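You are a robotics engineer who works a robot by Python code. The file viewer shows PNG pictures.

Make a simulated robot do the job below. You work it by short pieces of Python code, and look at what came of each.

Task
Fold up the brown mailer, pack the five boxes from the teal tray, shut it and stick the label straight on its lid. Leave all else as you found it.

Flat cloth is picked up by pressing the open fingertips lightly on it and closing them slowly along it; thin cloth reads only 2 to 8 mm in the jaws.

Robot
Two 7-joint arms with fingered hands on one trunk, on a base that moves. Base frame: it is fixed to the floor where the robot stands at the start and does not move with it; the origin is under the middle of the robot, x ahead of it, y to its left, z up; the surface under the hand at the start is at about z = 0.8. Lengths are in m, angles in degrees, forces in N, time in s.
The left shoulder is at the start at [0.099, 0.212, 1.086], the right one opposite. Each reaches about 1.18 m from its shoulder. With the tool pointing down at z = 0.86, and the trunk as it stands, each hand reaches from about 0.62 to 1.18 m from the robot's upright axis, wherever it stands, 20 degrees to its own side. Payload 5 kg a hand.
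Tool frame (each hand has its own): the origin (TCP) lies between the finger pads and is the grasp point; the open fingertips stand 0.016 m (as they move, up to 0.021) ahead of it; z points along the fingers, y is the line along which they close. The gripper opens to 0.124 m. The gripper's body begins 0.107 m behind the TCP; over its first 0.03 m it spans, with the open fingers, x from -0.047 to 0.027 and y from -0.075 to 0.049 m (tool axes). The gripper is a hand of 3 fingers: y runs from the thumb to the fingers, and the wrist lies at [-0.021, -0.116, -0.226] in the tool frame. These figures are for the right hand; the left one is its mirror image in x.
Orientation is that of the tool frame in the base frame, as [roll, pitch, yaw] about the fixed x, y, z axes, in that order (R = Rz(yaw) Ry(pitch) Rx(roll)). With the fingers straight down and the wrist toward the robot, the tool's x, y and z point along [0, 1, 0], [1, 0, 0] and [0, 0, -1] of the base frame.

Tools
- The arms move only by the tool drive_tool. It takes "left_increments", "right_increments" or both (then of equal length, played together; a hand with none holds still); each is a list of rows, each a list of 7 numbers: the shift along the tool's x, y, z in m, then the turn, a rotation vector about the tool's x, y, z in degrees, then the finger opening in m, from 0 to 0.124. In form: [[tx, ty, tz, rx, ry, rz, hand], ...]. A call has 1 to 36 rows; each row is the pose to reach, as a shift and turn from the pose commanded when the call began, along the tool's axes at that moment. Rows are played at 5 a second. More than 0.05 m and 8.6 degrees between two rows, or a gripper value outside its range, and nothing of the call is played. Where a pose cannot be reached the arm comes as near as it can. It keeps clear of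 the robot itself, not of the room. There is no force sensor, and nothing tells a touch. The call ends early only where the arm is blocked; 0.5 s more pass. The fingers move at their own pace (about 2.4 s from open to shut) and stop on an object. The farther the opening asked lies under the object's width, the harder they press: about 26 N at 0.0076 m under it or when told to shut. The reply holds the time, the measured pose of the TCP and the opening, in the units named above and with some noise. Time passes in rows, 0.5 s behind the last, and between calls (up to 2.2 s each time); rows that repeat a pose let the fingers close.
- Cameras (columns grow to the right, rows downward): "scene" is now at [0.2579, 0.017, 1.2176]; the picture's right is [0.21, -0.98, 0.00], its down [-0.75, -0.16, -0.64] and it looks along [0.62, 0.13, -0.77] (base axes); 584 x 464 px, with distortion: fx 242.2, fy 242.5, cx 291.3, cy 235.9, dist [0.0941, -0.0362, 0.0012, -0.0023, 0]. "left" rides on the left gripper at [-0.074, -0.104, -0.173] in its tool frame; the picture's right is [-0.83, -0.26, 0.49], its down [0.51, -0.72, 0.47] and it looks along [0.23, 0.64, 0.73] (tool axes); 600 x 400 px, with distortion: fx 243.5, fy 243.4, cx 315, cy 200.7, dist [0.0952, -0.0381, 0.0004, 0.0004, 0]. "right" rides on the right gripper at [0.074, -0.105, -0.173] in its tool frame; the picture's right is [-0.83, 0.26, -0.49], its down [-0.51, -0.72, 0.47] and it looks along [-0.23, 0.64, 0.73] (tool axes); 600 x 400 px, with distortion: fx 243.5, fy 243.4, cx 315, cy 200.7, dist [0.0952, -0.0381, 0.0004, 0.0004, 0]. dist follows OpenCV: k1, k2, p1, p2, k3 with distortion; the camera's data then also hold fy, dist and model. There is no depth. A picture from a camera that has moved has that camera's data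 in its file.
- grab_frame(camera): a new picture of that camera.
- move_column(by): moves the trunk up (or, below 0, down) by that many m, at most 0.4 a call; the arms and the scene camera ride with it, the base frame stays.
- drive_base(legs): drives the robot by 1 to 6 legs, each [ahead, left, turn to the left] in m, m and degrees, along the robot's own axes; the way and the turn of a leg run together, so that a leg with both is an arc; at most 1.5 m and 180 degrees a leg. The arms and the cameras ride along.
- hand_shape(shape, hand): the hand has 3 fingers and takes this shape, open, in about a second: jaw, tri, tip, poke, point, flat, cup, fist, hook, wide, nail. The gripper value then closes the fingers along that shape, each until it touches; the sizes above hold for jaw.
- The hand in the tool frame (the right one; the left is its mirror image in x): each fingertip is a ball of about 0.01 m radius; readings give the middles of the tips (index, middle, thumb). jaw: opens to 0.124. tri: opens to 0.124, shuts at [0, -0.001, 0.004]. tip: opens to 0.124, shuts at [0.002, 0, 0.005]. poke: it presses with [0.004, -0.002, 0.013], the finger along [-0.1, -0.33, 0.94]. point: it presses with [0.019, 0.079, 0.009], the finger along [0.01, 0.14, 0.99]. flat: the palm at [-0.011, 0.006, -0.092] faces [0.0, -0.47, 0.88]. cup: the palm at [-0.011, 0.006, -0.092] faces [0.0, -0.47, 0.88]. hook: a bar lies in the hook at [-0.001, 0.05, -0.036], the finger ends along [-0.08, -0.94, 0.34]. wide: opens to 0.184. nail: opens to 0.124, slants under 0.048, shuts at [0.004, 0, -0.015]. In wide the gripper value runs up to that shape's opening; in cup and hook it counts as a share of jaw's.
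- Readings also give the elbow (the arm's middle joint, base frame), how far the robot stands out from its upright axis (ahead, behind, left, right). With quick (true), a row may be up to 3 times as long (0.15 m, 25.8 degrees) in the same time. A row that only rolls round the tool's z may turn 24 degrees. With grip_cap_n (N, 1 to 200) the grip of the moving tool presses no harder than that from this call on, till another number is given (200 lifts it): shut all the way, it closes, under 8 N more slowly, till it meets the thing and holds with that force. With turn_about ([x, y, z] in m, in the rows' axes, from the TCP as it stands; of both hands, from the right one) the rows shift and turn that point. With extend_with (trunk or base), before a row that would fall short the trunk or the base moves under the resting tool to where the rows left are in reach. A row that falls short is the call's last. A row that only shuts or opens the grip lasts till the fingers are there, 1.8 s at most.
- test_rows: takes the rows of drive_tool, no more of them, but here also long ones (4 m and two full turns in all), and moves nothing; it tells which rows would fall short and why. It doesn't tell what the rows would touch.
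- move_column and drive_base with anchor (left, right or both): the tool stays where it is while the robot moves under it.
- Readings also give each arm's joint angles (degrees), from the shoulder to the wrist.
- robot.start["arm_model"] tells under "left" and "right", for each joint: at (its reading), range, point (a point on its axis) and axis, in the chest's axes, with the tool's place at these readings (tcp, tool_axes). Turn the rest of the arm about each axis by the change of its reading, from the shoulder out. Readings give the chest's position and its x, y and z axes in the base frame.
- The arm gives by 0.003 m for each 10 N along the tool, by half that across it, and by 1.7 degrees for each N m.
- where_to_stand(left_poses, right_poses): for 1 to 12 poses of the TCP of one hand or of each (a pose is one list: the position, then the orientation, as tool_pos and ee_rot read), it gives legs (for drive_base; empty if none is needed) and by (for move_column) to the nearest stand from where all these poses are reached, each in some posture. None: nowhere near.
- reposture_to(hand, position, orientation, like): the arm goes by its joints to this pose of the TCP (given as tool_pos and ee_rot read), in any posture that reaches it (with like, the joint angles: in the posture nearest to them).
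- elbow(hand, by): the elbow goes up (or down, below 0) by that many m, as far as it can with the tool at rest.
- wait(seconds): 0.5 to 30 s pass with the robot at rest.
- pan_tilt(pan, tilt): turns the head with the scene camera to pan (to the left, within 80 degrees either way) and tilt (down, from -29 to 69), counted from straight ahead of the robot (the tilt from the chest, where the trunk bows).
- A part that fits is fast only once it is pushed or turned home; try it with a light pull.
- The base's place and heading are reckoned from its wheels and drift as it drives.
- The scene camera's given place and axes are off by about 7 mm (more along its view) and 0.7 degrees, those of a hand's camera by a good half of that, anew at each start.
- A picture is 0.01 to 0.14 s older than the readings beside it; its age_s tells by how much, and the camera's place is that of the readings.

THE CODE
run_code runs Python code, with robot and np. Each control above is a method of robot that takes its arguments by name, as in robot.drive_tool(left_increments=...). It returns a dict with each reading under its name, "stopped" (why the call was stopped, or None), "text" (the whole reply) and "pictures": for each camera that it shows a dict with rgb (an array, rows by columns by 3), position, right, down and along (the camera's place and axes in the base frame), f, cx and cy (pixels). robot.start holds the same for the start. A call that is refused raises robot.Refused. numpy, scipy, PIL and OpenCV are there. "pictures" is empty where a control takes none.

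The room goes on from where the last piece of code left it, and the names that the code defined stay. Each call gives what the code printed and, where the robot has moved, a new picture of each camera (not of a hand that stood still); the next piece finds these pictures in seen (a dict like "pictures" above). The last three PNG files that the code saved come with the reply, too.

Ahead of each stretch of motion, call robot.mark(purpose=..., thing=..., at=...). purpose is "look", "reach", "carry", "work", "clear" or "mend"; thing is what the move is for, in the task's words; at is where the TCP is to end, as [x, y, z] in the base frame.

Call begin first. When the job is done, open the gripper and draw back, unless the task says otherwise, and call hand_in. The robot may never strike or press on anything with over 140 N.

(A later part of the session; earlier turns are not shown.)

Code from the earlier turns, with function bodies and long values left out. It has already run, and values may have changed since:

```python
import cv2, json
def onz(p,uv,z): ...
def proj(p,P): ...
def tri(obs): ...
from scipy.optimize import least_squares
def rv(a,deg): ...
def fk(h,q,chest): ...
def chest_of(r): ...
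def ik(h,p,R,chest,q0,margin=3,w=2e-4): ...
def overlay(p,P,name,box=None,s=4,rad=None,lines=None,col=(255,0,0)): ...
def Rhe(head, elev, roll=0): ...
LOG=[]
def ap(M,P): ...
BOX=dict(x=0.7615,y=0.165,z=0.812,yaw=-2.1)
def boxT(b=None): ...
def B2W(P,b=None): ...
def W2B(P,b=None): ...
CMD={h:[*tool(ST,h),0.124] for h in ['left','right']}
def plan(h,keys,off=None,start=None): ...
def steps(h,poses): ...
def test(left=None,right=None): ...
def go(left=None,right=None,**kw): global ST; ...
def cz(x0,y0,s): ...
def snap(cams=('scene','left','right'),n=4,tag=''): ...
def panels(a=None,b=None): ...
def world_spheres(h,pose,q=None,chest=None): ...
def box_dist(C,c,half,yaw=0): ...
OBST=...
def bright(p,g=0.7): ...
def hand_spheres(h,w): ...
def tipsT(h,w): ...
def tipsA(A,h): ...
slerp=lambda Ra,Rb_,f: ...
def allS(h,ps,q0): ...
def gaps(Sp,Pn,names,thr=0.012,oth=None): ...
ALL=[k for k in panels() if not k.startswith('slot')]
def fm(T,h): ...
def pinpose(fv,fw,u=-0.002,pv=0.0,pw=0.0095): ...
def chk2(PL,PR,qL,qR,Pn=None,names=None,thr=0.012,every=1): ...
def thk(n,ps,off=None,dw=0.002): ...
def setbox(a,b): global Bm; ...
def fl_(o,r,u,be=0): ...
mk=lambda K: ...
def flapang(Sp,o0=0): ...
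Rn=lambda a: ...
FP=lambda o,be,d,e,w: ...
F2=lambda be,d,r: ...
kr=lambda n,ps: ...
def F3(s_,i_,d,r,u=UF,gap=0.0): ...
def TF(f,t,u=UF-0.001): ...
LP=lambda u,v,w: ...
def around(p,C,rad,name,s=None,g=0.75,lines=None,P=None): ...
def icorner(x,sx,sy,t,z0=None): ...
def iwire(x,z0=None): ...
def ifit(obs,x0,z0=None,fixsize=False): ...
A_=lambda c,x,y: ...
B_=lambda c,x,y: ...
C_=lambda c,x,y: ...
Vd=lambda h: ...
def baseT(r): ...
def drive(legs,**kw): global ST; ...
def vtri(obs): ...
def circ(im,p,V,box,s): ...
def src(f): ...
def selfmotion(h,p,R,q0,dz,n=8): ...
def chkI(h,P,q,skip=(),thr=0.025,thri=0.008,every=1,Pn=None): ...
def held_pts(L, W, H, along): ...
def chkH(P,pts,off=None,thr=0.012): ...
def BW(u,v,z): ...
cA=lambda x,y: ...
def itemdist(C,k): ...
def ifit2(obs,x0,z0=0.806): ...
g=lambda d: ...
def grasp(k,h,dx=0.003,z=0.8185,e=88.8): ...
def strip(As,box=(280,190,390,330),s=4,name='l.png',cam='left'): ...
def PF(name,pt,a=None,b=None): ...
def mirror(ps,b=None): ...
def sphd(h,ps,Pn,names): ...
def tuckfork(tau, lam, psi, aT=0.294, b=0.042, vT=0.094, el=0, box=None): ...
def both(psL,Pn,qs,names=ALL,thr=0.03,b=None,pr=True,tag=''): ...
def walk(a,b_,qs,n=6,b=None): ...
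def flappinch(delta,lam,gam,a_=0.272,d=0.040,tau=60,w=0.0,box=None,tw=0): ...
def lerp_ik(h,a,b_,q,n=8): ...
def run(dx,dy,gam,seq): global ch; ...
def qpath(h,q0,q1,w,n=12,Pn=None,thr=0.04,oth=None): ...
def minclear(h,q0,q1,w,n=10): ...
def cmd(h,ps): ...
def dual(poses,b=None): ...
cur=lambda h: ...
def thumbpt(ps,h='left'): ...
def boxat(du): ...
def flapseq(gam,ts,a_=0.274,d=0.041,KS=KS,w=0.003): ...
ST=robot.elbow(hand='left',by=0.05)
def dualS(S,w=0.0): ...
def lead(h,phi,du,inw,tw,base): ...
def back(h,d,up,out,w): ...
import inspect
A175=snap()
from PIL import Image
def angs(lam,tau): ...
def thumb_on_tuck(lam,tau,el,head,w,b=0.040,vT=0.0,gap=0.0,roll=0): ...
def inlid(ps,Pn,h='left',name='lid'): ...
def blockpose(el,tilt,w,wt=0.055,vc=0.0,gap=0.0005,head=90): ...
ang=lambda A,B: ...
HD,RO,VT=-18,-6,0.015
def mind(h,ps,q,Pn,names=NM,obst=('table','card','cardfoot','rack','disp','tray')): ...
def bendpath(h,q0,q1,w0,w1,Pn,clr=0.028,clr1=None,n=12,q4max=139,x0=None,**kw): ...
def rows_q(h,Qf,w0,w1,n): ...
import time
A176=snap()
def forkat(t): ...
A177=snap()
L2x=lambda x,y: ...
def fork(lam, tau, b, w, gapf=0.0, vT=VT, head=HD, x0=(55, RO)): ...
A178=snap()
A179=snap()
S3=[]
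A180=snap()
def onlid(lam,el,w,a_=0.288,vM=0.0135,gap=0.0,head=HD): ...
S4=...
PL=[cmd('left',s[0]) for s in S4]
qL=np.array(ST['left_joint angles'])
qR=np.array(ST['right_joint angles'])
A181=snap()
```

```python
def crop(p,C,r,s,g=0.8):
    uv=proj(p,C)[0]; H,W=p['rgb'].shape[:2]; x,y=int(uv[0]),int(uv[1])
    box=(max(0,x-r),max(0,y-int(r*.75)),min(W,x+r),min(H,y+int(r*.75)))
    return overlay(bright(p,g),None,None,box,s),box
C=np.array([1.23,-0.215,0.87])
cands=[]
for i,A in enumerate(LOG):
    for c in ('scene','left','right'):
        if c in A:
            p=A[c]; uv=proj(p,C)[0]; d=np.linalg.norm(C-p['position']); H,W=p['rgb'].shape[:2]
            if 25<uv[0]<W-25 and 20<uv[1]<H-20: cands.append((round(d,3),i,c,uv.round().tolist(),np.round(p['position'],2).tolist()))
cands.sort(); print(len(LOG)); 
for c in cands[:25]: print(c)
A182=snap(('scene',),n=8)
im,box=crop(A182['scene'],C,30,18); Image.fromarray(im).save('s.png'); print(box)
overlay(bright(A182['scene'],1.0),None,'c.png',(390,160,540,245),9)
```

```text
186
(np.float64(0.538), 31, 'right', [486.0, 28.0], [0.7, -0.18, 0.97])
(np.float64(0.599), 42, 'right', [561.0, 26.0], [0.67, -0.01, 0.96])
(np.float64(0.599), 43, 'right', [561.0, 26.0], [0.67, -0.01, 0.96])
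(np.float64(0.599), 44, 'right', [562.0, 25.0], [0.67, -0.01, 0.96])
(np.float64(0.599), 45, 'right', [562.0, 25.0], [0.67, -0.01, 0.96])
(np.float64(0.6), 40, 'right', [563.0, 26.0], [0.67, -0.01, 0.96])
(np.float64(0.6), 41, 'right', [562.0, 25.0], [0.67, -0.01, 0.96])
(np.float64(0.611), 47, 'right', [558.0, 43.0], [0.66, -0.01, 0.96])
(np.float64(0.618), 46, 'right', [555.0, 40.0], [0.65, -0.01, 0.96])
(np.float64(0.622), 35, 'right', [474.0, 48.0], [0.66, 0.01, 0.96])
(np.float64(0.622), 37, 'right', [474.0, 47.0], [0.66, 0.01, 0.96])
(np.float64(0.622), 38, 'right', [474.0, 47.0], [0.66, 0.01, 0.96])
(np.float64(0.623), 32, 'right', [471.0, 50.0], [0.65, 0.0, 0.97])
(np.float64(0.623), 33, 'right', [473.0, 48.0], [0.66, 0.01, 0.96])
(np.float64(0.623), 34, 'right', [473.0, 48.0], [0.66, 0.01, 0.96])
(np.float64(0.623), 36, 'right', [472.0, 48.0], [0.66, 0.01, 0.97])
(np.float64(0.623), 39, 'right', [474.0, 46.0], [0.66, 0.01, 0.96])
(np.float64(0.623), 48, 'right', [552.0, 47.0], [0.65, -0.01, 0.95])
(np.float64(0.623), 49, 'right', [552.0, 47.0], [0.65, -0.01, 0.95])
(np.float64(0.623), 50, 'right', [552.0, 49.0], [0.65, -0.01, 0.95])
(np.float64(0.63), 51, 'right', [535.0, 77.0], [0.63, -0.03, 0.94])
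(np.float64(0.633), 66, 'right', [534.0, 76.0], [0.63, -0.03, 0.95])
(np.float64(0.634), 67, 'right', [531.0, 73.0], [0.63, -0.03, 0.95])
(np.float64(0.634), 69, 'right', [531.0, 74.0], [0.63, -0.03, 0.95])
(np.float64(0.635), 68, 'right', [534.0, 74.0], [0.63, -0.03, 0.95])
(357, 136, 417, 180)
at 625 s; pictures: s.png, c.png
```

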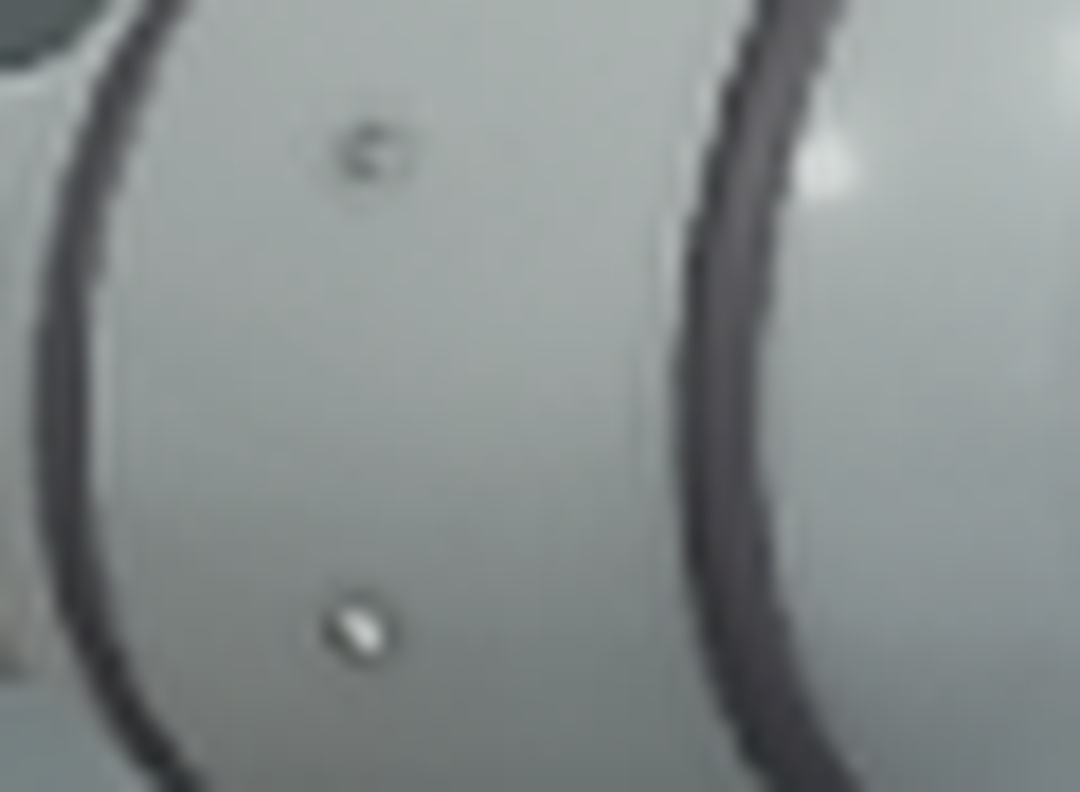

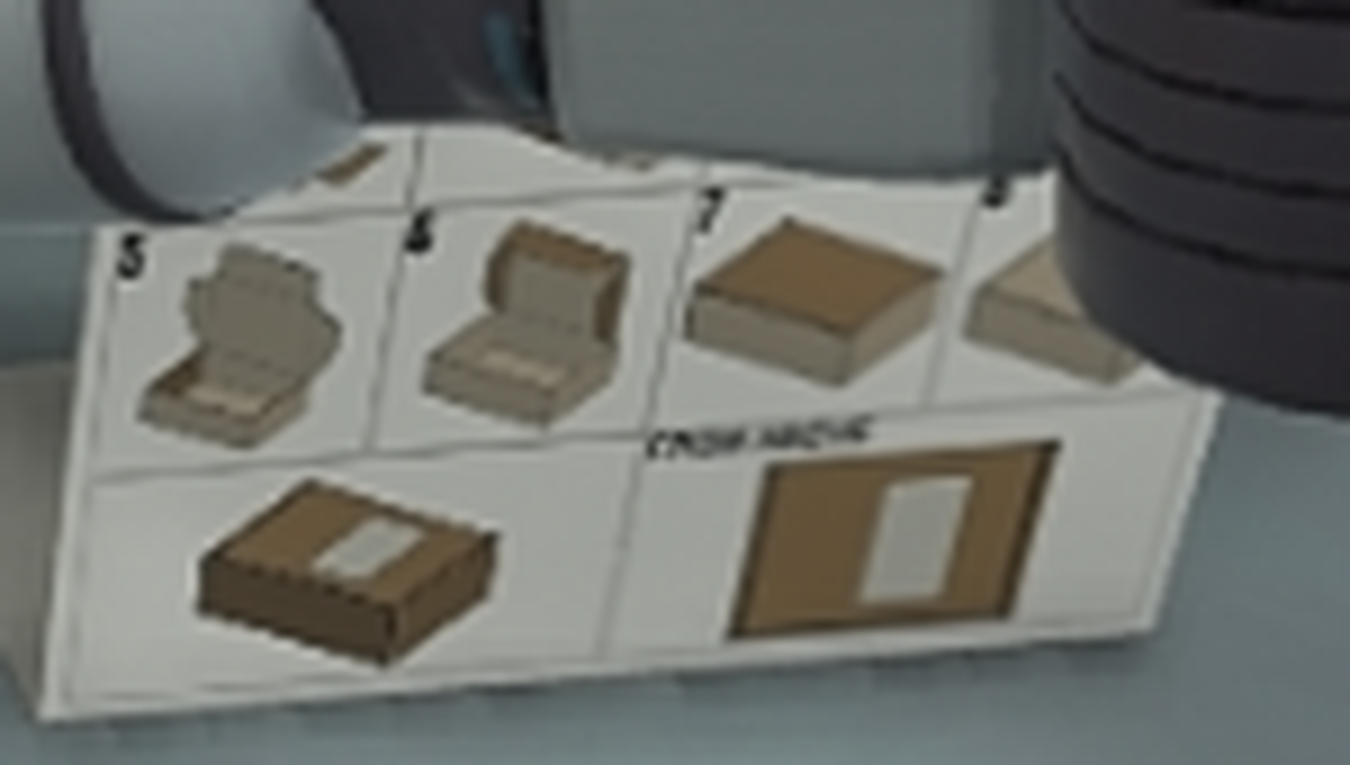

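```python
Hm=cv2.getPerspectiveTransform(np.float32([[770,466],[1061,439],[1013,618],[726,640]]),np.float32([[.085,.1315],[.085,-.1315],[-.085,-.1315],[-.085,.1315]]))
lc=cv2.perspectiveTransform(np.float32([[[888,483],[971,476],[941,600],[859,607]]]),Hm)[0]; print(lc.round(4),lc.mean(0))
ims=[]
for A,c in [(A175,'scene'),(A176,'left'),(A177,'left'),(A178,'left'),(A179,'left'),(A181,'left')]:
    p=A[c]; uv=proj(p,np.array([1.24,-0.215,0.85]))[0]; x,y=int(uv[0]),int(uv[1]); box=(x-48,y-36,x+48,y+36)
    ims.append(overlay(bright(p,0.75),None,None,box,6)); print(box,np.round(p['position'],3))
Image.fromarray(np.vstack([np.hstack(ims[:3]),np.hstack(ims[3:])])).save('l.png')
print([c for c in cands if c[2]!='right'][:30])
```

```text
[[ 0.0576  0.0164]
 [ 0.0571 -0.0586]
 [-0.0618 -0.0611]
 [-0.0624  0.0134]] [-0.0024 -0.0225]
(337, 125, 433, 197) [0.337 0.186 1.46 ]
(410, 106, 506, 178) [0.613 0.175 1.168]
(392, 95, 488, 167) [0.559 0.177 1.08 ]
(412, 80, 508, 152) [0.573 0.172 1.053]
(409, 102, 505, 174) [0.554 0.18  1.002]
(351, 61, 447, 133) [0.542 0.201 0.964]
[(np.float64(0.719), 22, 'left', [150.0, 222.0], [0.88, 0.4, 0.99]), (np.float64(0.75), 6, 'left', [529.0, 190.0], [0.58, 0.15, 0.9]), (np.float64(0.751), 19, 'left', [147.0, 170.0], [0.85, 0.42, 1.0]), (np.float64(0.756), 138, 'left', [51.0, 200.0], [0.66, 0.26, 0.99]), (np.float64(0.756), 143, 'left', [50.0, 202.0], [0.66, 0.26, 0.99]), (np.float64(0.759), 131, 'left', [152.0, 265.0], [0.66, 0.27, 0.99]), (np.float64(0.76), 18, 'left', [145.0, 166.0], [0.85, 0.43, 0.99]), (np.float64(0.76), 130, 'left', [152.0, 262.0], [0.66, 0.27, 1.01]), (np.float64(0.761), 116, 'left', [80.0, 251.0], [0.63, 0.25, 0.98]), (np.float64(0.761), 117, 'left', [80.0, 251.0], [0.63, 0.25, 0.98]), (np.float64(0.762), 115, 'left', [82.0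, 251.0], [0.63, 0.25, 0.98]), (np.float64(0.764), 17, 'left', [130.0, 152.0], [0.85, 0.44, 0.95]), (np.float64(0.773), 132, 'left', [160.0, 265.0], [0.65, 0.27, 1.03]), (np.float64(0.774), 16, 'left', [132.0, 151.0], [0.85, 0.45, 0.95]), (np.float64(0.784), 182, 'left', [461.0, 109.0], [0.57, 0.17, 1.05]), (np.float64(0.787), 8, 'left', [405.0, 205.0], [0.61, 0.26, 0.91]), (np.float64(0.788), 113, 'left', [141.0, 268.0], [0.63, 0.29, 0.95]), (np.float64(0.788), 114, 'left', [141.0, 268.0], [0.63, 0.29, 0.95]), (np.float64(0.789), 20, 'left', [264.0, 239.0], [0.85, 0.47, 0.88]), (np.float64(0.789), 112, 'left', [141.0, 268.0], [0.63, 0.29, 0.95]), (np.float64(0.789), 180, 'left', [458.0, 136.0], [0.61, 0.17, 1.17]), (np.float64(0.79), 111, 'left', [141.0, 267.0], [0.63, 0.29, 0.95]), (np.float64(0.794), 183, 'left', [458.0, 131.0], [0.55, 0.18, 1.0]), (np.float64(0.797), 4, 'left', [535.0, 136.0], [0.54, 0.17, 0.94]), (np.float64(0.8), 184, 'left', [455.0, 146.0], [0.54, 0.18, 0.96]), (np.float64(0.804), 118, 'left', [147.0, 275.0], [0.63, 0.32, 0.93]), (np.float64(0.805), 23, 'left', [188.0, 183.0], [0.82, 0.47, 0.99]), (np.float64(0.805), 181, 'left', [441.0, 125.0], [0.56, 0.18, 1.08]), (np.float64(0.809), 185, 'left', [398.0, 90.0], [0.54, 0.2, 0.96]), (np.float64(0.814), 10, 'left', [202.0, 327.0], [0.72, 0.41, 0.91])]
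at 625 s; pictures: l.png
```

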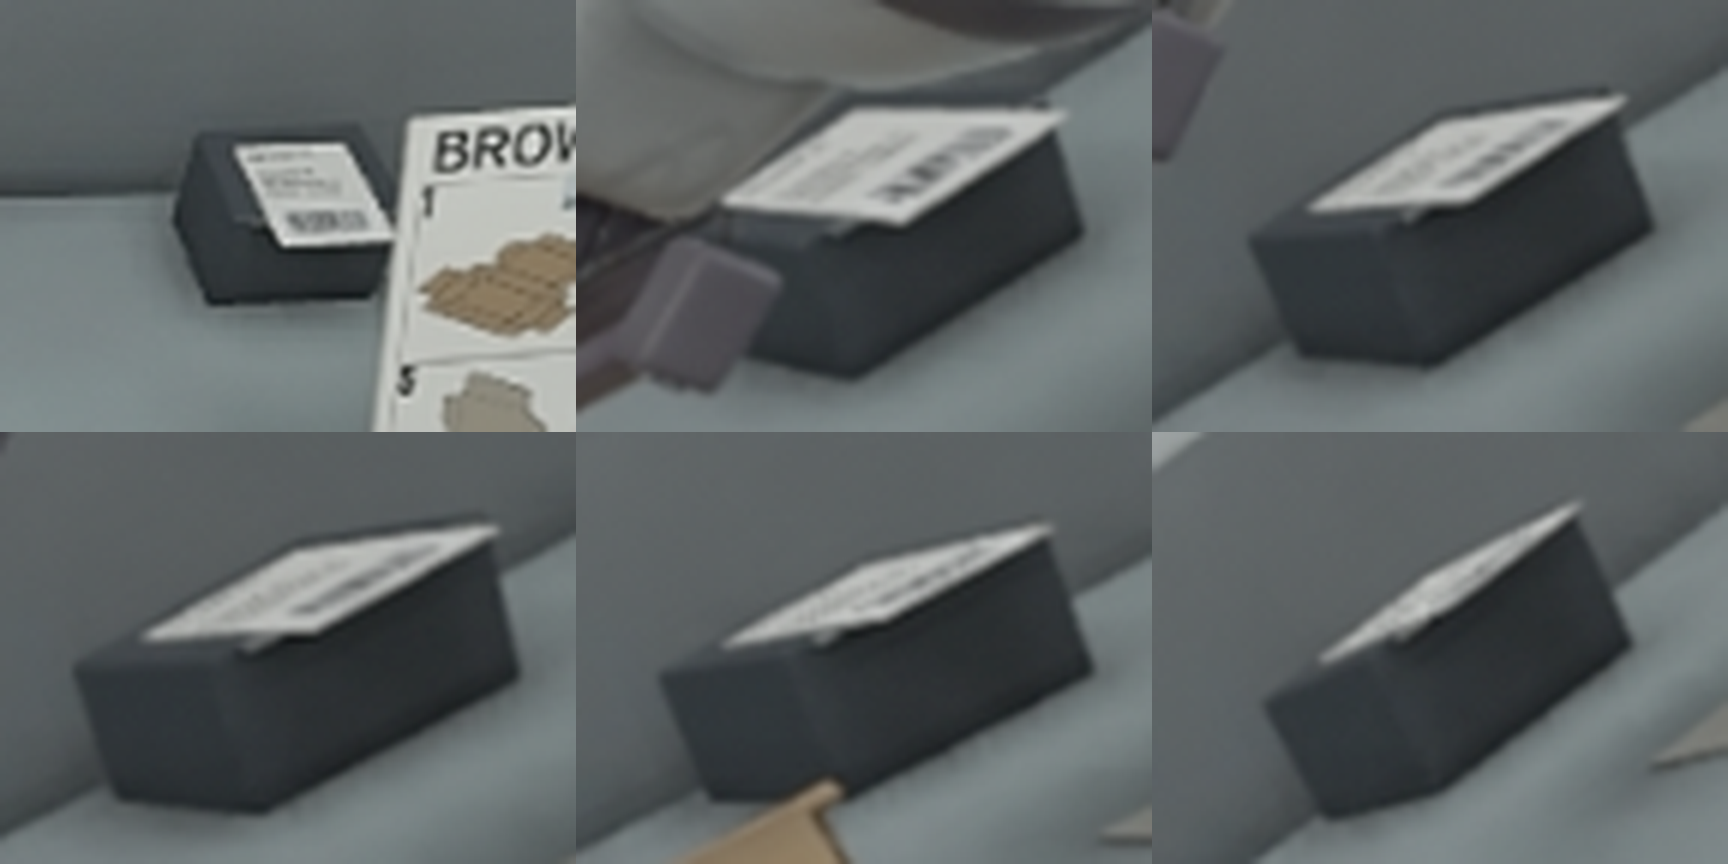

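```python
def labcorners(x):
    c=np.array(x[:3]); R=rv([0,0,1],x[3]); L,Wd=x[4],x[5]
    return np.array([[L/2,Wd/2,0],[L/2,-Wd/2,0],[-L/2,-Wd/2,0],[-L/2,Wd/2,0]])@R.T+c   # FL FR NR NL
V=[(A175['scene'],cz(337,125,6),[(235,146),(345,142),(396,241),(281,248)]),
(A176['left'],cz(410,106,6),[(148,205),(275,108),(492,112),(322,224)]),
(A177['left'],cz(392,95,6),[(156,211),(291,119),(477,96),(321,204)]),
(A178['left'],cz(412,80,6),[(142,206),(297,117),(502,94),(318,200)]),
(A179['left'],cz(409,102,6),[(146,213),(287,131),(478,92),(311,189)])]
def res(x): return np.concatenate([(proj(p,labcorners(x))-np.array([z(*u) for u in U])).ravel() for p,z,U in V])
s=least_squares(res,[1.23,-0.215,0.877,3,0.12,0.075],x_scale=[1e-3]*3+[1,1e-3,1e-3]); LAB=s.x; print(LAB.round(4),np.abs(s.fun).max().round(2),np.sqrt(np.diag(np.linalg.inv(s.jac.T@s.jac))).round(4)*0.6); print(labcorners(LAB).round(3))
print('FLbottom',tri([(A175['scene'],cz(337,125,6)(208,304)),(A176['left'],cz(410,106,6)(281,380)),(A177['left'],cz(392,95,6)(278,368)),(A178['left'],cz(412,80,6)(264,382))]))
for nm,U in [('front-left bottom',[(281,380),(278,368),(264,382)]),('front-right bottom',[(508,233),(503,229),(519,243)])]:
    print(nm,[onz(A['left'],z(*u),0.8).round(3).tolist() for (A,z),u in zip([(A176,cz(410,106,6)),(A177,cz(392,95,6)),(A178,cz(412,80,6))],U)])
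print('scene',onz(A175['scene'],cz(337,125,6)(208,304),0.8).round(3),onz(A175['scene'],cz(337,125,6)(370,297),0.8).round(3),onz(A175['scene'],cz(337,125,6)(174,222),0.8).round(3))
for w in (0.0,0.03):
    for k,v in hand_spheres('left',w).items(): print(w,k,v[::3].round(3).tolist() if len(v)>6 else v.round(3).tolist())
print({k:ST[k] for k in ST if 'stands' in k or 'out' in k})
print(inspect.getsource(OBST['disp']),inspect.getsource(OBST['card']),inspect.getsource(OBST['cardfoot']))
```

```text
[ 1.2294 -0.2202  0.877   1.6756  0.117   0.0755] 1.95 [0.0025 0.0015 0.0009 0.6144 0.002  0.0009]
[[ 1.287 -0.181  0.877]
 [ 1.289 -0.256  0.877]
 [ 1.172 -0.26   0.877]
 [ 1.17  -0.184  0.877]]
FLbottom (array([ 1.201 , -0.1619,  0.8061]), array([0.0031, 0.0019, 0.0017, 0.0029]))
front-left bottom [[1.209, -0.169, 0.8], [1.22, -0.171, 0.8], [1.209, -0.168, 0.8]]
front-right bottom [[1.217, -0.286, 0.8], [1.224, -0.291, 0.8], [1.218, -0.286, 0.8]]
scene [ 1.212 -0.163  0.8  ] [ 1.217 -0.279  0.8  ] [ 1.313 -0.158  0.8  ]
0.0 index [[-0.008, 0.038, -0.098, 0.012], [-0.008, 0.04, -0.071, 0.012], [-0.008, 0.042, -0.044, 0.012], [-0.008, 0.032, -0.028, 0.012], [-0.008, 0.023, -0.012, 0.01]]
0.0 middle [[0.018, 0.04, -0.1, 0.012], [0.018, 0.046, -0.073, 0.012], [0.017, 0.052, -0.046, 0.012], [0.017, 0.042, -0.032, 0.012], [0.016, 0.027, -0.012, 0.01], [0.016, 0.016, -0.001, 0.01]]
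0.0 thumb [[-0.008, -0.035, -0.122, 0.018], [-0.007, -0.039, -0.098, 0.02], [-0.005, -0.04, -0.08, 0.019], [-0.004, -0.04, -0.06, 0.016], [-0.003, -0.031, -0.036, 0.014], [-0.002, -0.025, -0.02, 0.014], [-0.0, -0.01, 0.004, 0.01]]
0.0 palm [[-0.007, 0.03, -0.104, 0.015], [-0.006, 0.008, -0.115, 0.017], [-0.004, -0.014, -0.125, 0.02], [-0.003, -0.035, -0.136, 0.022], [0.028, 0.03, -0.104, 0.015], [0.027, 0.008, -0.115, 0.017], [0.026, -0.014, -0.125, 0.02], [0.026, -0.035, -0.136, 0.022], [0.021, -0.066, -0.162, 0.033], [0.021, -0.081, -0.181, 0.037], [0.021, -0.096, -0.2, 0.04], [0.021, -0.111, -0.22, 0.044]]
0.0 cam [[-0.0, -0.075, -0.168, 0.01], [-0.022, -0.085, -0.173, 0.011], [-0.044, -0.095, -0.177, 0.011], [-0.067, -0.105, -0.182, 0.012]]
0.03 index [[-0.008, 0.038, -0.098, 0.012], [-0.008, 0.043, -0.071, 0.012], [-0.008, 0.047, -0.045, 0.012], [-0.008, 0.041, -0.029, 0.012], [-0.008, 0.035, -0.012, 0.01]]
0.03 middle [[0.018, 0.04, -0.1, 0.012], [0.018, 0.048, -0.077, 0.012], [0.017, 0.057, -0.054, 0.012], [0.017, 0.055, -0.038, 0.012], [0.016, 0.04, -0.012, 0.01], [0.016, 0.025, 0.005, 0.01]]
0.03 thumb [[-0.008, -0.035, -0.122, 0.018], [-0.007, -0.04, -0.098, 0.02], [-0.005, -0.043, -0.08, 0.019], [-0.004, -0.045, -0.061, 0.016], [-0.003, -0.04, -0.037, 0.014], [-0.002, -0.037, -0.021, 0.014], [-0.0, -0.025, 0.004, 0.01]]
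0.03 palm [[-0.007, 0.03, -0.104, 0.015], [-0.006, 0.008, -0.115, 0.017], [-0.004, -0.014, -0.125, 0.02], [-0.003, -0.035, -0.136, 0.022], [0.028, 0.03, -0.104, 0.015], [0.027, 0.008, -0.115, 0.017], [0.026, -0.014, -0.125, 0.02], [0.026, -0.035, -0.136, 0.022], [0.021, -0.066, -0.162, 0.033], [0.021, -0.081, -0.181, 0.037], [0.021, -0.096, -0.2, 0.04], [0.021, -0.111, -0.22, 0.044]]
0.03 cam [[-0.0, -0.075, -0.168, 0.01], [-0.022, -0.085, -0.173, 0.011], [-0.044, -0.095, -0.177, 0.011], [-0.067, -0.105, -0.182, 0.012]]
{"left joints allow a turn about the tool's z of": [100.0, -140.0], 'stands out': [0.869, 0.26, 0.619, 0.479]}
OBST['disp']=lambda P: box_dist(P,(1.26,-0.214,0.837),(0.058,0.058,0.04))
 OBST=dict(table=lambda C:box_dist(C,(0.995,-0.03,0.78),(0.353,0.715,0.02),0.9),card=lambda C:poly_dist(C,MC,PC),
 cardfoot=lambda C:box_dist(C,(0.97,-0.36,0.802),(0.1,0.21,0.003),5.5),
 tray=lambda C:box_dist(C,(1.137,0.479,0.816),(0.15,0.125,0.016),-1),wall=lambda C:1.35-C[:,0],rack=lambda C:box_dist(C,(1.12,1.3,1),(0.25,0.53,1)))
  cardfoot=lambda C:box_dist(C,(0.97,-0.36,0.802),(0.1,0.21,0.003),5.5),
at 625 s; pictures: none, as the robot has not moved
```

```python
OBST['disp']=lambda P: box_dist(P,(1.262,-0.222,0.837),(0.054,0.06,0.038),2)
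ch0=chest_of(ST)
def chat(dx,dy,dth=0):
    T=rv([0,0,1],dth); b0=np.array([0.152,0.191,0]); return (T@(ch0[0]-b0)+b0+np.array([dx,dy,0]),T@ch0[1])
def labT(x): 
    M=np.eye(4); M[:3,:3]=rv([0,0,1],x[3]); M[:3,3]=x[:3]; return M
HG,EG=-42,4
def grasp_on(M,dep=0.016,side=0.020,w=0.0,L=0.118,h=HG,e=EG):
    R=M[:3,:3]@Rhe(h,e,180); c=ap(M,np.array([-L/2+dep,side,0])); return [c-R@np.array([0,0,0.0045]),R,w]
G=grasp_on(labT(LAB),w=0.02)
def placeT(th,v=-0.0225,u=0.002,L=0.118,hgt=0.0,wl=0.0731,b=None):
    M=np.eye(4); R=rv([0,1,0],th); M[:3,:3]=R; M[:3,3]=np.array([u+L/2,v,wl+hgt])-R@np.array([L/2,0,0]); return boxT(b)@M
PnC=panels(angs(90.3,92))
PINR=Rhe(80.3+BOX['yaw'],90,0); PIN=[B2W(np.array([0.052,-0.0225,0.0731+0.0163+0.0045])),PINR,0.03]
for leg in [(0.01,-0.23,0),(0.02,-0.20,-3),(0.03,-0.25,0)]:
    ch=chat(*leg); print(leg)
    for q0 in ([80,30,-90,50,-20,-30,-60],[60,20,-60,50,-60,-30,-30]):
        Sp,q,e=allS('left',G,np.array(q0,float)); print('  pick',q.round().astype(int),round(e,3),fk('left',q,ch)[2][[3,5]].round(2).tolist(),gaps(Sp,PnC,ALL,0.05))
    for th in (24,28):
        P_=grasp_on(placeT(th)); Sp,q2,e=allS('left',P_,np.array([90,45,-90,125,0,-50,-70.])); SR,q3,e3=allS('right',PIN,np.array([105,25,-117,67,-21,49,100.]))
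        print('  place',th,q2.round().astype(int),round(e,3),P_[0].round(3),fk('left',q2,ch)[2][[3,5]].round(2).tolist(),gaps(Sp,PnC,ALL,0.02,SR))
    print('  pin',q3.round().astype(int),round(e3,3),fk('right',q3,ch)[2][[3,5]].round(2).tolist(),gaps(SR,PnC,ALL,0.012))
ch=ch0
```

```text
(0.01, -0.23, 0)
  pick [  95    4 -106   45  -93   19    5] 0.0 [[0.68, 0.17, 1.18], [1.0, -0.07, 1.01]] {'in-table': 22, 'in-disp': 7, 'mi-table': 11, 'mi-cardfoot': 46, 'mi-disp': 23, 'th-disp': 20, 'pa-table': 40, 'pa-card': 35, 'pa-cardfoot': 45, 'wr-card': 6}
  pick [  90    5  -92   45 -105   25    3] 0.0 [[0.67, 0.18, 1.14], [1.0, -0.07, 1.01]] {'in-table': 22, 'in-disp': 7, 'mi-table': 11, 'mi-cardfoot': 46, 'mi-disp': 23, 'th-disp': 20, 'pa-table': 40, 'pa-card': 35, 'pa-cardfoot': 45, 'wr-card': 5}
  place 24 [  96   74 -101  122   84  -38 -169] 0.0 [0.774 0.194 0.919] [[0.38, 0.62, 1.26], [0.66, 0.32, 1.11]] {'in-F': 9, 'in-lid': 8, 'in-tuck': 8, 'mi-F': 9, 'mi-lid': 13, 'mi-tuck': 13}
  place 28 [ 109   72 -113  121   90  -39 -169] 0.002 [0.777 0.194 0.926] [[0.4, 0.62, 1.29], [0.68, 0.32, 1.12]] {'in-F': 19, 'in-lid': 18, 'in-tuck': 18, 'mi-F': 19}
  pin [ 114    9 -119   82  -64   27  155] 0.0 [[0.69, -0.3, 1.32], [0.87, 0.06, 1.12]] {'in-lid': 6, 'mi-B': 9, 'mi-lid': 6, 'th-lid': 6}
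(0.02, -0.2, -3)
  pick [  95    7 -105   49   75  -20 -162] 0.0 [[0.7, 0.2, 1.17], [1.0, -0.07, 1.01]] {'in-table': 22, 'in-disp': 7, 'mi-table': 11, 'mi-cardfoot': 46, 'mi-disp': 23, 'th-disp': 20, 'pa-table': 40, 'pa-card': 35, 'pa-cardfoot': 45, 'wr-card': 10}
  pick [  87    8  -86   49 -116   28   11] 0.0 [[0.68, 0.2, 1.12], [1.0, -0.07, 1.01]] {'in-table': 22, 'in-disp': 7, 'mi-table': 11, 'mi-cardfoot': 46, 'mi-disp': 23, 'th-disp': 20, 'pa-table': 40, 'pa-card': 35, 'pa-cardfoot': 45, 'wr-card': 8}
  place 24 [  89   76  -94  125   77  -39 -162] 0.0 [0.774 0.194 0.919] [[0.4, 0.65, 1.25], [0.66, 0.32, 1.11]] {'in-F': 9, 'in-lid': 8, 'in-tuck': 8, 'mi-F': 9, 'mi-lid': 13, 'mi-tuck': 13}
  place 28 [  86   75  -89  124   83  -44 -164] 0.0 [0.777 0.194 0.926] [[0.4, 0.64, 1.25], [0.68, 0.32, 1.12]] {'in-F': 19, 'in-lid': 18, 'in-tuck': 18, 'mi-F': 19}
  pin [ 114   10 -119   84  -65   27  154] 0.0 [[0.69, -0.3, 1.32], [0.87, 0.06, 1.12]] {'in-lid': 6, 'mi-B': 9, 'mi-lid': 6, 'th-lid': 6}
(0.03, -0.25, 0)
  pick [ 103    6 -123   53   86  -10 -158] 0.0 [[0.71, 0.17, 1.23], [1.0, -0.07, 1.01]] {'in-table': 22, 'in-disp': 7, 'mi-table': 11, 'mi-cardfoot': 46, 'mi-disp': 23, 'th-disp': 20, 'pa-table': 40, 'pa-card': 35, 'pa-cardfoot': 45, 'wr-card': 12}
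  pick [  86   10  -85   53 -116   28    8] 0.0 [[0.67, 0.2, 1.12], [1.0, -0.07, 1.01]] {'in-table': 22, 'in-disp': 7, 'mi-table': 11, 'mi-cardfoot': 46, 'mi-disp': 23, 'th-disp': 20, 'pa-table': 40, 'pa-card': 35, 'pa-cardfoot': 45, 'wr-card': 7}
  place 24 [ 132   71 -144  124   88  -25 -169] 0.001 [0.774 0.194 0.919] [[0.41, 0.6, 1.35], [0.66, 0.32, 1.11]] {'in-F': 9, 'in-lid': 8, 'in-tuck': 8, 'mi-F': 9, 'mi-lid': 13, 'mi-tuck': 13}
  place 28 [ 120   74 -127  123   90  -35 -169] 0.004 [0.777 0.194 0.926] [[0.4, 0.6, 1.31], [0.68, 0.31, 1.13]] {'in-F': 19, 'in-lid': 18, 'in-tuck': 18, 'mi-F': 19}
  pin [ 116    7 -122   84  -64   24  159] 0.0 [[0.71, -0.3, 1.34], [0.87, 0.06, 1.12]] {'in-lid': 6, 'mi-B': 9, 'mi-lid': 6, 'th-lid': 6}
at 625 s; pictures: none, as the robot has not moved
```

```python
HG=-52; LEG=(0.01,-0.23,0)
G=grasp_on(labT(LAB),dep=0.0175,w=0.02,h=HG)
ch=chat(*LEG)
Sp,qG,e=allS('left',G,np.array([90,5,-92,45,-105,25,3.])); print('pick',qG.round().astype(int),round(e,3),fk('left',qG,ch)[2][[3,5]].round(2).tolist(),gaps(Sp,PnC,ALL,0.06))
P_=grasp_on(placeT(26),dep=0.0175,h=HG); Sp,qP,e=allS('left',P_,np.array([96,74,-101,122,-96,38,11.])); print('place',qP.round().astype(int),round(e,3),P_[0].round(3),fk('left',qP,ch)[2][[3,5]].round(2).tolist(),gaps(Sp,PnC,ALL,0.02))
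# waypoint (after the drive) on the way to the label
M1=[np.array([0.93,0.03,0.985]),Rhe(HG+8,10,180),0.02]
Sp,qM,e=allS('left',M1,(qG+qP)/2); print('M1',qM.round().astype(int),round(e,3),fk('left',qM,ch)[2][[3,5]].round(2).tolist(),gaps(Sp,PnC,ALL,0.06))
WT=[np.array([0.745,-0.17,0.97]),PINR,0.03]
Sp,qW,e=allS('right',WT,np.array([105,25,-117,67,-21,49,100.])); print('WT',qW.round().astype(int),round(e,3),fk('right',qW,ch)[2][[3,5]].round(2).tolist(),gaps(Sp,PnC,ALL,0.1))
ch=ch0
for f in np.linspace(0,1,11):
    q=qL+(qM-qL)*f; p,R,J=fk('left',q,ch); Sp=world_spheres('left',[p,R,0.04],q,ch)
    print(round(f,2),q.round().astype(int),p.round(3),round(ang(R,CMD['left'][1])),round(ang(R,M1[1])),J[3].round(2),gaps(Sp,PnC,ALL,0.04))
```

```text
pick [ 87   4 -82  37 -85  30 -32] 0.0 [[0.66, 0.17, 1.13], [1.03, -0.04, 1.01]] {'in-table': 22, 'in-disp': 4, 'mi-table': 11, 'mi-cardfoot': 57, 'mi-disp': 23, 'th-disp': 19, 'pa-table': 40, 'pa-cardfoot': 53, 'wr-card': 36}
place [ 94  73 -97 116 -77  42 -13] 0.0 [0.777 0.195 0.921] [[0.38, 0.62, 1.26], [0.7, 0.35, 1.11]] {'in-F': 14, 'in-lid': 9, 'in-tuck': 10, 'mi-F': 9, 'mi-lid': 14, 'mi-tuck': 14}
M1 [  86   50  -81  111 -123   46   23] 0.0 [[0.52, 0.52, 1.18], [0.77, 0.15, 1.14]] {'in-B': 60, 'in-lid': 60, 'in-oR': 60, 'mi-B': 52, 'mi-lid': 52, 'mi-eBR': 53, 'mi-oR': 50, 'mi-sR': 50, 'mi-iR': 51, 'mi-dR': 52}
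WT [ 127   53 -126  116  -67   33  142] 0.0 [[0.52, -0.62, 1.38], [0.75, -0.29, 1.2]] {}
0.0 [  79   46 -104  130  -23  -70   96] [0.729 0.214 0.869] 1 166 [0.5  0.73 1.12] {'in-F': 21, 'in-lid': -4, 'in-tuck': 11, 'mi-F': 28, 'mi-lid': -4, 'mi-tuck': 18, 'th-F': 5, 'th-lid': 23, 'th-tuck': 14, 'th-table': 39}
0.1 [  80   47 -102  128  -33  -59   88] [0.756 0.181 0.914] 18 179 [0.51 0.73 1.12] {'th-F': 10, 'th-lid': 6, 'th-tuck': 8}
0.2 [  81   47 -100  126  -43  -47   81] [0.772 0.154 0.955] 38 162 [0.51 0.73 1.13] {}
0.3 [ 81  48 -97 124 -53 -35  74] [0.779 0.134 0.987] 57 143 [0.51 0.73 1.14] {}
0.4 [ 82  48 -95 122 -63 -24  66] [0.783 0.121 1.007] 78 123 [0.51 0.73 1.14] {}
0.5 [ 83  48 -93 120 -73 -12  59] [0.787 0.116 1.015] 98 103 [0.51 0.74 1.15] {}
0.6 [ 83  49 -90 119 -83  -1  52] [0.797 0.12  1.012] 118 82 [0.51 0.74 1.15] {}
0.7 [ 84  49 -88 117 -93  11  45] [0.815 0.136 1.003] 138 61 [0.51 0.74 1.16] {}
0.8 [  85   50  -85  115 -103   22   37] [0.842 0.164 0.992] 158 41 [0.51 0.74 1.16] {}
0.9 [  85   50  -83  113 -113   34   30] [0.879 0.206 0.984] 177 20 [0.51 0.75 1.17] {}
1.0 [  86   50  -81  111 -123   46   23] [0.92  0.26  0.985] 166 0 [0.51 0.75 1.18] {}
at 625 s; pictures: none, as the robot has not moved
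```

```python
LEG=(0.025,-0.24,0); dB=np.array([LEG[0],LEG[1],0])
print('legs at right',onz(A175['scene'],(505,383),0).round(2),onz(A175['scene'],(456,346),0).round(2),onz(A175['scene'],(583,362),0).round(2))
ch=ch0
M1b=[M1[0]-dB+np.array([0.0,0.02,0]),M1[1],0.02]
qM,e,_=ik('left',M1b[0],M1b[1],ch,qM); print(qM.round(),e)
deep,_=onlid(91.6,58.5,.06,.2835)
up=[deep[0]+np.array([-0.004,0,0.022]),deep[1],0.06]
qU,_,_=ik('left',up[0],up[1],ch,qL)
t0=time.time()
QLf,xL=bendpath('left',qU,qM,0.06,0.02,PnC,names=['F','lid'],obst=('table',),clr=0.035,n=10); print(xL.round(1),time.time()-t0)
for f in np.linspace(0,1,11):
    q=QLf(f); p,R,J=fk('left',q,ch); Sp=world_spheres('left',[p,R,0.06-0.04*f],q,ch)
    print(round(f,2),q.round().astype(int),p.round(3),round(ang(R,up[1])),J[3].round(2),J[5].round(2),Sp['cam'][-1,:3].round(2),gaps(Sp,PnC,ALL,0.04))
```

```text
legs at right [ 0.57 -0.88  0.  ] [ 0.74 -0.72  0.  ] [ 0.66 -1.34  0.  ]
[  85.   55.  -81.  113. -122.   44.   21.] 3.5418946182851665e-09
[12.  11.2 -9.6 -1.   1.  10.5  2.3  3.   2.5 -3.4  3.3 -4.9  0.8  1.7] 12.81438136100769
0.0 [  81   47 -104  132  -20  -71   94] [0.723 0.215 0.888] 0 [0.51 0.73 1.13] [0.52 0.3  1.02] [0.52 0.2  0.98] {'in-F': 34, 'in-lid': 19, 'in-tuck': 27, 'mi-lid': 19, 'mi-tuck': 33, 'th-F': 17, 'th-lid': 28, 'th-tuck': 27}
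0.1 [  87   53 -107  132  -33  -56   88] [0.752 0.221 0.945] 22 [0.49 0.76 1.17] [0.55 0.35 1.04] [0.53 0.25 0.99] {'th-F': 33, 'th-lid': 31, 'th-tuck': 31}
0.2 [  92   58 -108  131  -45  -41   82] [0.764 0.229 0.984] 43 [0.47 0.79 1.21] [0.58 0.39 1.05] [0.55 0.31 0.98] {}
0.3 [  95   61 -108  129  -55  -27   75] [0.773 0.24  1.001] 64 [0.46 0.8  1.23] [0.6  0.42 1.07] [0.58 0.36 0.98] {}
0.4 [  96   62 -106  126  -63  -14   68] [0.789 0.252 1.003] 83 [0.45 0.81 1.24] [0.63 0.44 1.08] [0.63 0.41 0.98] {}
0.5 [  95   62 -102  122  -70   -3   60] [0.812 0.263 0.997] 101 [0.45 0.81 1.23] [0.67 0.45 1.09] [0.68 0.44 0.98] {}
0.6 [ 93  61 -97 118 -77   8  51] [0.836 0.269 0.99 ] 119 [0.46 0.8  1.23] [0.7  0.45 1.1 ] [0.73 0.47 1.  ] {}
0.7 [ 91  59 -92 115 -86  17  43] [0.856 0.271 0.984] 137 [0.47 0.79 1.21] [0.72 0.45 1.11] [0.77 0.48 1.02] {}
0.8 [ 89  57 -88 113 -96  27  35] [0.872 0.273 0.979] 155 [0.47 0.79 1.2 ] [0.74 0.44 1.12] [0.81 0.48 1.05] {}
0.9 [  87   56  -84  113 -108   35   28] [0.887 0.278 0.978] 174 [0.48 0.78 1.19] [0.74 0.43 1.13] [0.83 0.47 1.08] {}
1.0 [  85   55  -81  113 -122   44   21] [0.905 0.29  0.985] 166 [0.49 0.77 1.18] [0.74 0.41 1.14] [0.84 0.46 1.13] {}
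at 625 s; pictures: none, as the robot has not moved
```

```python
cL=cur('left'); cR=cur('right')
PLa=[deep,deep,[deep[0]+np.array([-0.001,0,0.007]),deep[1],0.06],up]+rows_q('left',QLf,0.06,0.02,30)
WT=[np.array([0.80,-0.225,0.99]),PINR,0.03]; WTb=[WT[0]-dB,PINR,0.03]
PRa=[cR,cR]+plan('right',[(3,cR[0]+np.array([0.014,-0.004,0.03]),None,0.095),(4,np.array([0.905,0.15,0.945]),slerp(cR[1],PINR,0.2),0.07),(6,np.array([0.82,0.045,0.985]),slerp(cR[1],PINR,0.75),0.035),(5,WTb[0],PINR,0.03)],start=cR)
PL=[cmd('left',p) for p in PLa]; PR=[cmd('right',p) for p in PRa]
print(len(PL),steps('left',PL),steps('right',PR))
q1,q2=chk2(PL,PR,qL,qR,Pn=PnC,names=['F','B','lid'],thr=0.04)
test(PL,PR)
```

```text
34 (np.float64(0.01610161136286326), np.float64(7.825996207636467)) (np.float64(0.02757576672046399), np.float64(1.8873122222427938))
0 L [  79   47 -105  129  -22  -69   95] 0.0 {'in-F': 27, 'in-lid': -3, 'mi-F': 35, 'mi-lid': -3, 'th-F': 15, 'th-lid': 36, 'th-table': 31} R [ 105   25 -117   67  -21   49  100] 0.0 {'in-B': -1, 'in-lid': 0, 'mi-B': 22, 'mi-lid': 24, 'th-B': -2, 'th-lid': -2, 'th-table': 33}
1 L [  79   47 -105  129  -22  -69   95] 0.0 {'in-F': 27, 'in-lid': -3, 'mi-F': 35, 'mi-lid': -3, 'th-F': 15, 'th-lid': 36, 'th-table': 31} R [ 105   25 -117   67  -21   49  100] 0.0 {'in-B': -1, 'in-lid': 0, 'mi-B': 22, 'mi-lid': 24, 'th-B': -2, 'th-lid': -2, 'th-table': 33}
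2 L [  80   47 -104  130  -22  -70   95] 0.0 {'in-F': 28, 'in-lid': 4, 'mi-F': 36, 'mi-lid': 4, 'th-F': 15, 'th-lid': 32, 'th-table': 38} R [ 106   25 -117   66  -21   50  100] 0.0 {'in-B': 6, 'in-lid': 6, 'mi-B': 30, 'mi-lid': 30, 'th-B': 5, 'th-lid': 5}
3 L [  81   47 -104  132  -20  -71   94] 0.0 {'in-F': 34, 'in-lid': 19, 'mi-lid': 19, 'th-F': 17, 'th-lid': 28} R [ 107   25 -117   65  -21   51  100] 0.0 {'in-B': 14, 'in-lid': 14, 'mi-B': 35, 'mi-lid': 35, 'th-B': 10, 'th-lid': 10}
4 L [  82   48 -105  132  -23  -68   93] 0.0 {'in-lid': 32, 'mi-lid': 33, 'th-F': 6, 'th-lid': 17} R [ 107   25 -117   66  -21   51  101] 0.0 {'in-B': 22, 'in-lid': 22, 'mi-B': 39, 'mi-lid': 39, 'th-B': 11, 'th-lid': 11}
5 L [  83   50 -105  132  -26  -64   91] 0.0 {'th-F': 3, 'th-lid': 10} R [ 109   26 -118   68  -21   51  102] 0.0 {'in-B': 31, 'in-lid': 31, 'th-B': 14, 'th-lid': 14}
6 L [  85   51 -106  132  -29  -60   90] 0.0 {'th-F': 14, 'th-lid': 16} R [ 111   27 -118   70  -22   50  103] 0.0 {'th-B': 23, 'th-lid': 23}
7 L [  86   53 -107  132  -33  -56   88] 0.0 {'th-F': 30, 'th-lid': 29} R [ 113   29 -119   73  -23   49  104] 0.0 {'th-B': 36, 'th-lid': 36}
8 L [  88   54 -107  132  -36  -52   87] 0.0 {} R [ 115   31 -120   76  -24   48  106] 0.0 {}
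9 L [  90   56 -108  131  -40  -47   85] 0.0 {} R [ 117   33 -122   80  -25   46  107] 0.0 {}
10 L [  92   57 -109  131  -44  -42   83] 0.0 {} R [ 120   36 -124   84  -27   45  108] 0.0 {}
11 L [  93   58 -109  130  -48  -38   81] 0.0 {} R [ 123   39 -126   89  -29   42  110] 0.0 {}
12 L [  95   60 -110  130  -52  -33   79] 0.0 {} R [ 126   42 -128   93  -31   40  111] 0.0 {}
13 L [  97   60 -110  129  -55  -28   77] 0.0 {} R [ 129   44 -131   97  -33   39  113] 0.0 {}
14 L [  98   61 -111  128  -59  -23   75] 0.0 {} R [ 131   45 -133  100  -35   37  114] 0.0 {}
15 L [ 100   61 -111  126  -63  -19   73] 0.0 {} R [ 133   47 -134  103  -37   36  115] 0.0 {}
16 L [ 101   61 -111  125  -68  -15   71] 0.0 {} R [ 135   47 -136  105  -38   35  116] 0.0 {}
17 L [ 102   61 -111  123  -73  -10   70] 0.0 {} R [ 136   48 -138  107  -40   33  118] 0.0 {}
18 L [ 101   61 -109  122  -79   -6   70] 0.0 {} R [ 138   49 -139  108  -41   32  119] 0.0 {}
19 L [ 93  62 -98 120 -79   2  62] 0.0 {} R [ 139   49 -141  110  -42   31  120] 0.0 {}
20 L [ 92  61 -96 119 -78   7  55] 0.0 {} R [ 139   49 -141  110  -42   31  120] 0.0 {}
21 L [ 92  60 -96 117 -79  10  50] 0.0 {} R [ 139   49 -141  110  -42   31  120] 0.0 {}
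22 L [ 93  60 -96 116 -81  13  46] 0.0 {} R [ 139   49 -141  110  -42   31  120] 0.0 {}
23 L [ 94  59 -97 115 -84  16  42] 0.0 {} R [ 139   49 -141  110  -42   31  120] 0.0 {}
24 L [ 96  58 -98 114 -87  18  40] 0.0 {} R [ 139   49 -141  110  -42   31  120] 0.0 {}
25 L [ 97  57 -98 114 -91  20  38] 0.0 {} R [ 139   49 -141  110  -42   31  120] 0.0 {}
26 L [ 98  57 -99 113 -95  22  36] 0.0 {} R [ 139   49 -141  110  -42   31  120] 0.0 {}
27 L [  99   56 -100  113 -100   24   35] 0.0 {} R [ 139   49 -141  110  -42   31  120] 0.0 {}
28 L [ 100   56 -101  113 -104   26   34] 0.0 {} R [ 139   49 -141  110  -42   31  120] 0.0 {}
29 L [ 101   55 -101  113 -108   28   33] 0.0 {} R [ 139   49 -141  110  -42   31  120] 0.0 {}
30 L [ 101   55 -102  113 -112   30   32] 0.0 {} R [ 139   49 -141  110  -42   31  120] 0.0 {}
31 L [ 102   55 -102  113 -116   32   31] 0.0 {} R [ 139   49 -141  110  -42   31  120] 0.0 {}
32 L [ 103   54 -102  113 -119   33   31] 0.0 {} R [ 139   49 -141  110  -42   31  120] 0.0 {}
33 L [ 103   54 -103  113 -122   35   30] 0.0 {} R [ 139   49 -141  110  -42   31  120] 0.0 {}
left 34 rows, max step [0.016 7.826]
right 34 rows, max step [0.028 1.887]
left hand would fall short: row 31, 32, 33, 34 (row 31: joint 5, 7 at its end (1 is at the shoulder); short by 0.002 m and 178.0 degrees; another posture of the arm reaches the last pose; with extend_with the robot looks for a place from which the rows are in reach)
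left fingertips at the last pose, as now bent (base frame): [[0.91, 0.299, 0.944], [0.893, 0.281, 0.943], [0.913, 0.284, 1.024]]
right fingertips at the last pose, as now bent (base frame): [[0.776, 0.076, 0.986], [0.8, 0.072, 0.986], [0.767, -0.045, 0.986]]
at 625 s; pictures: scene
```

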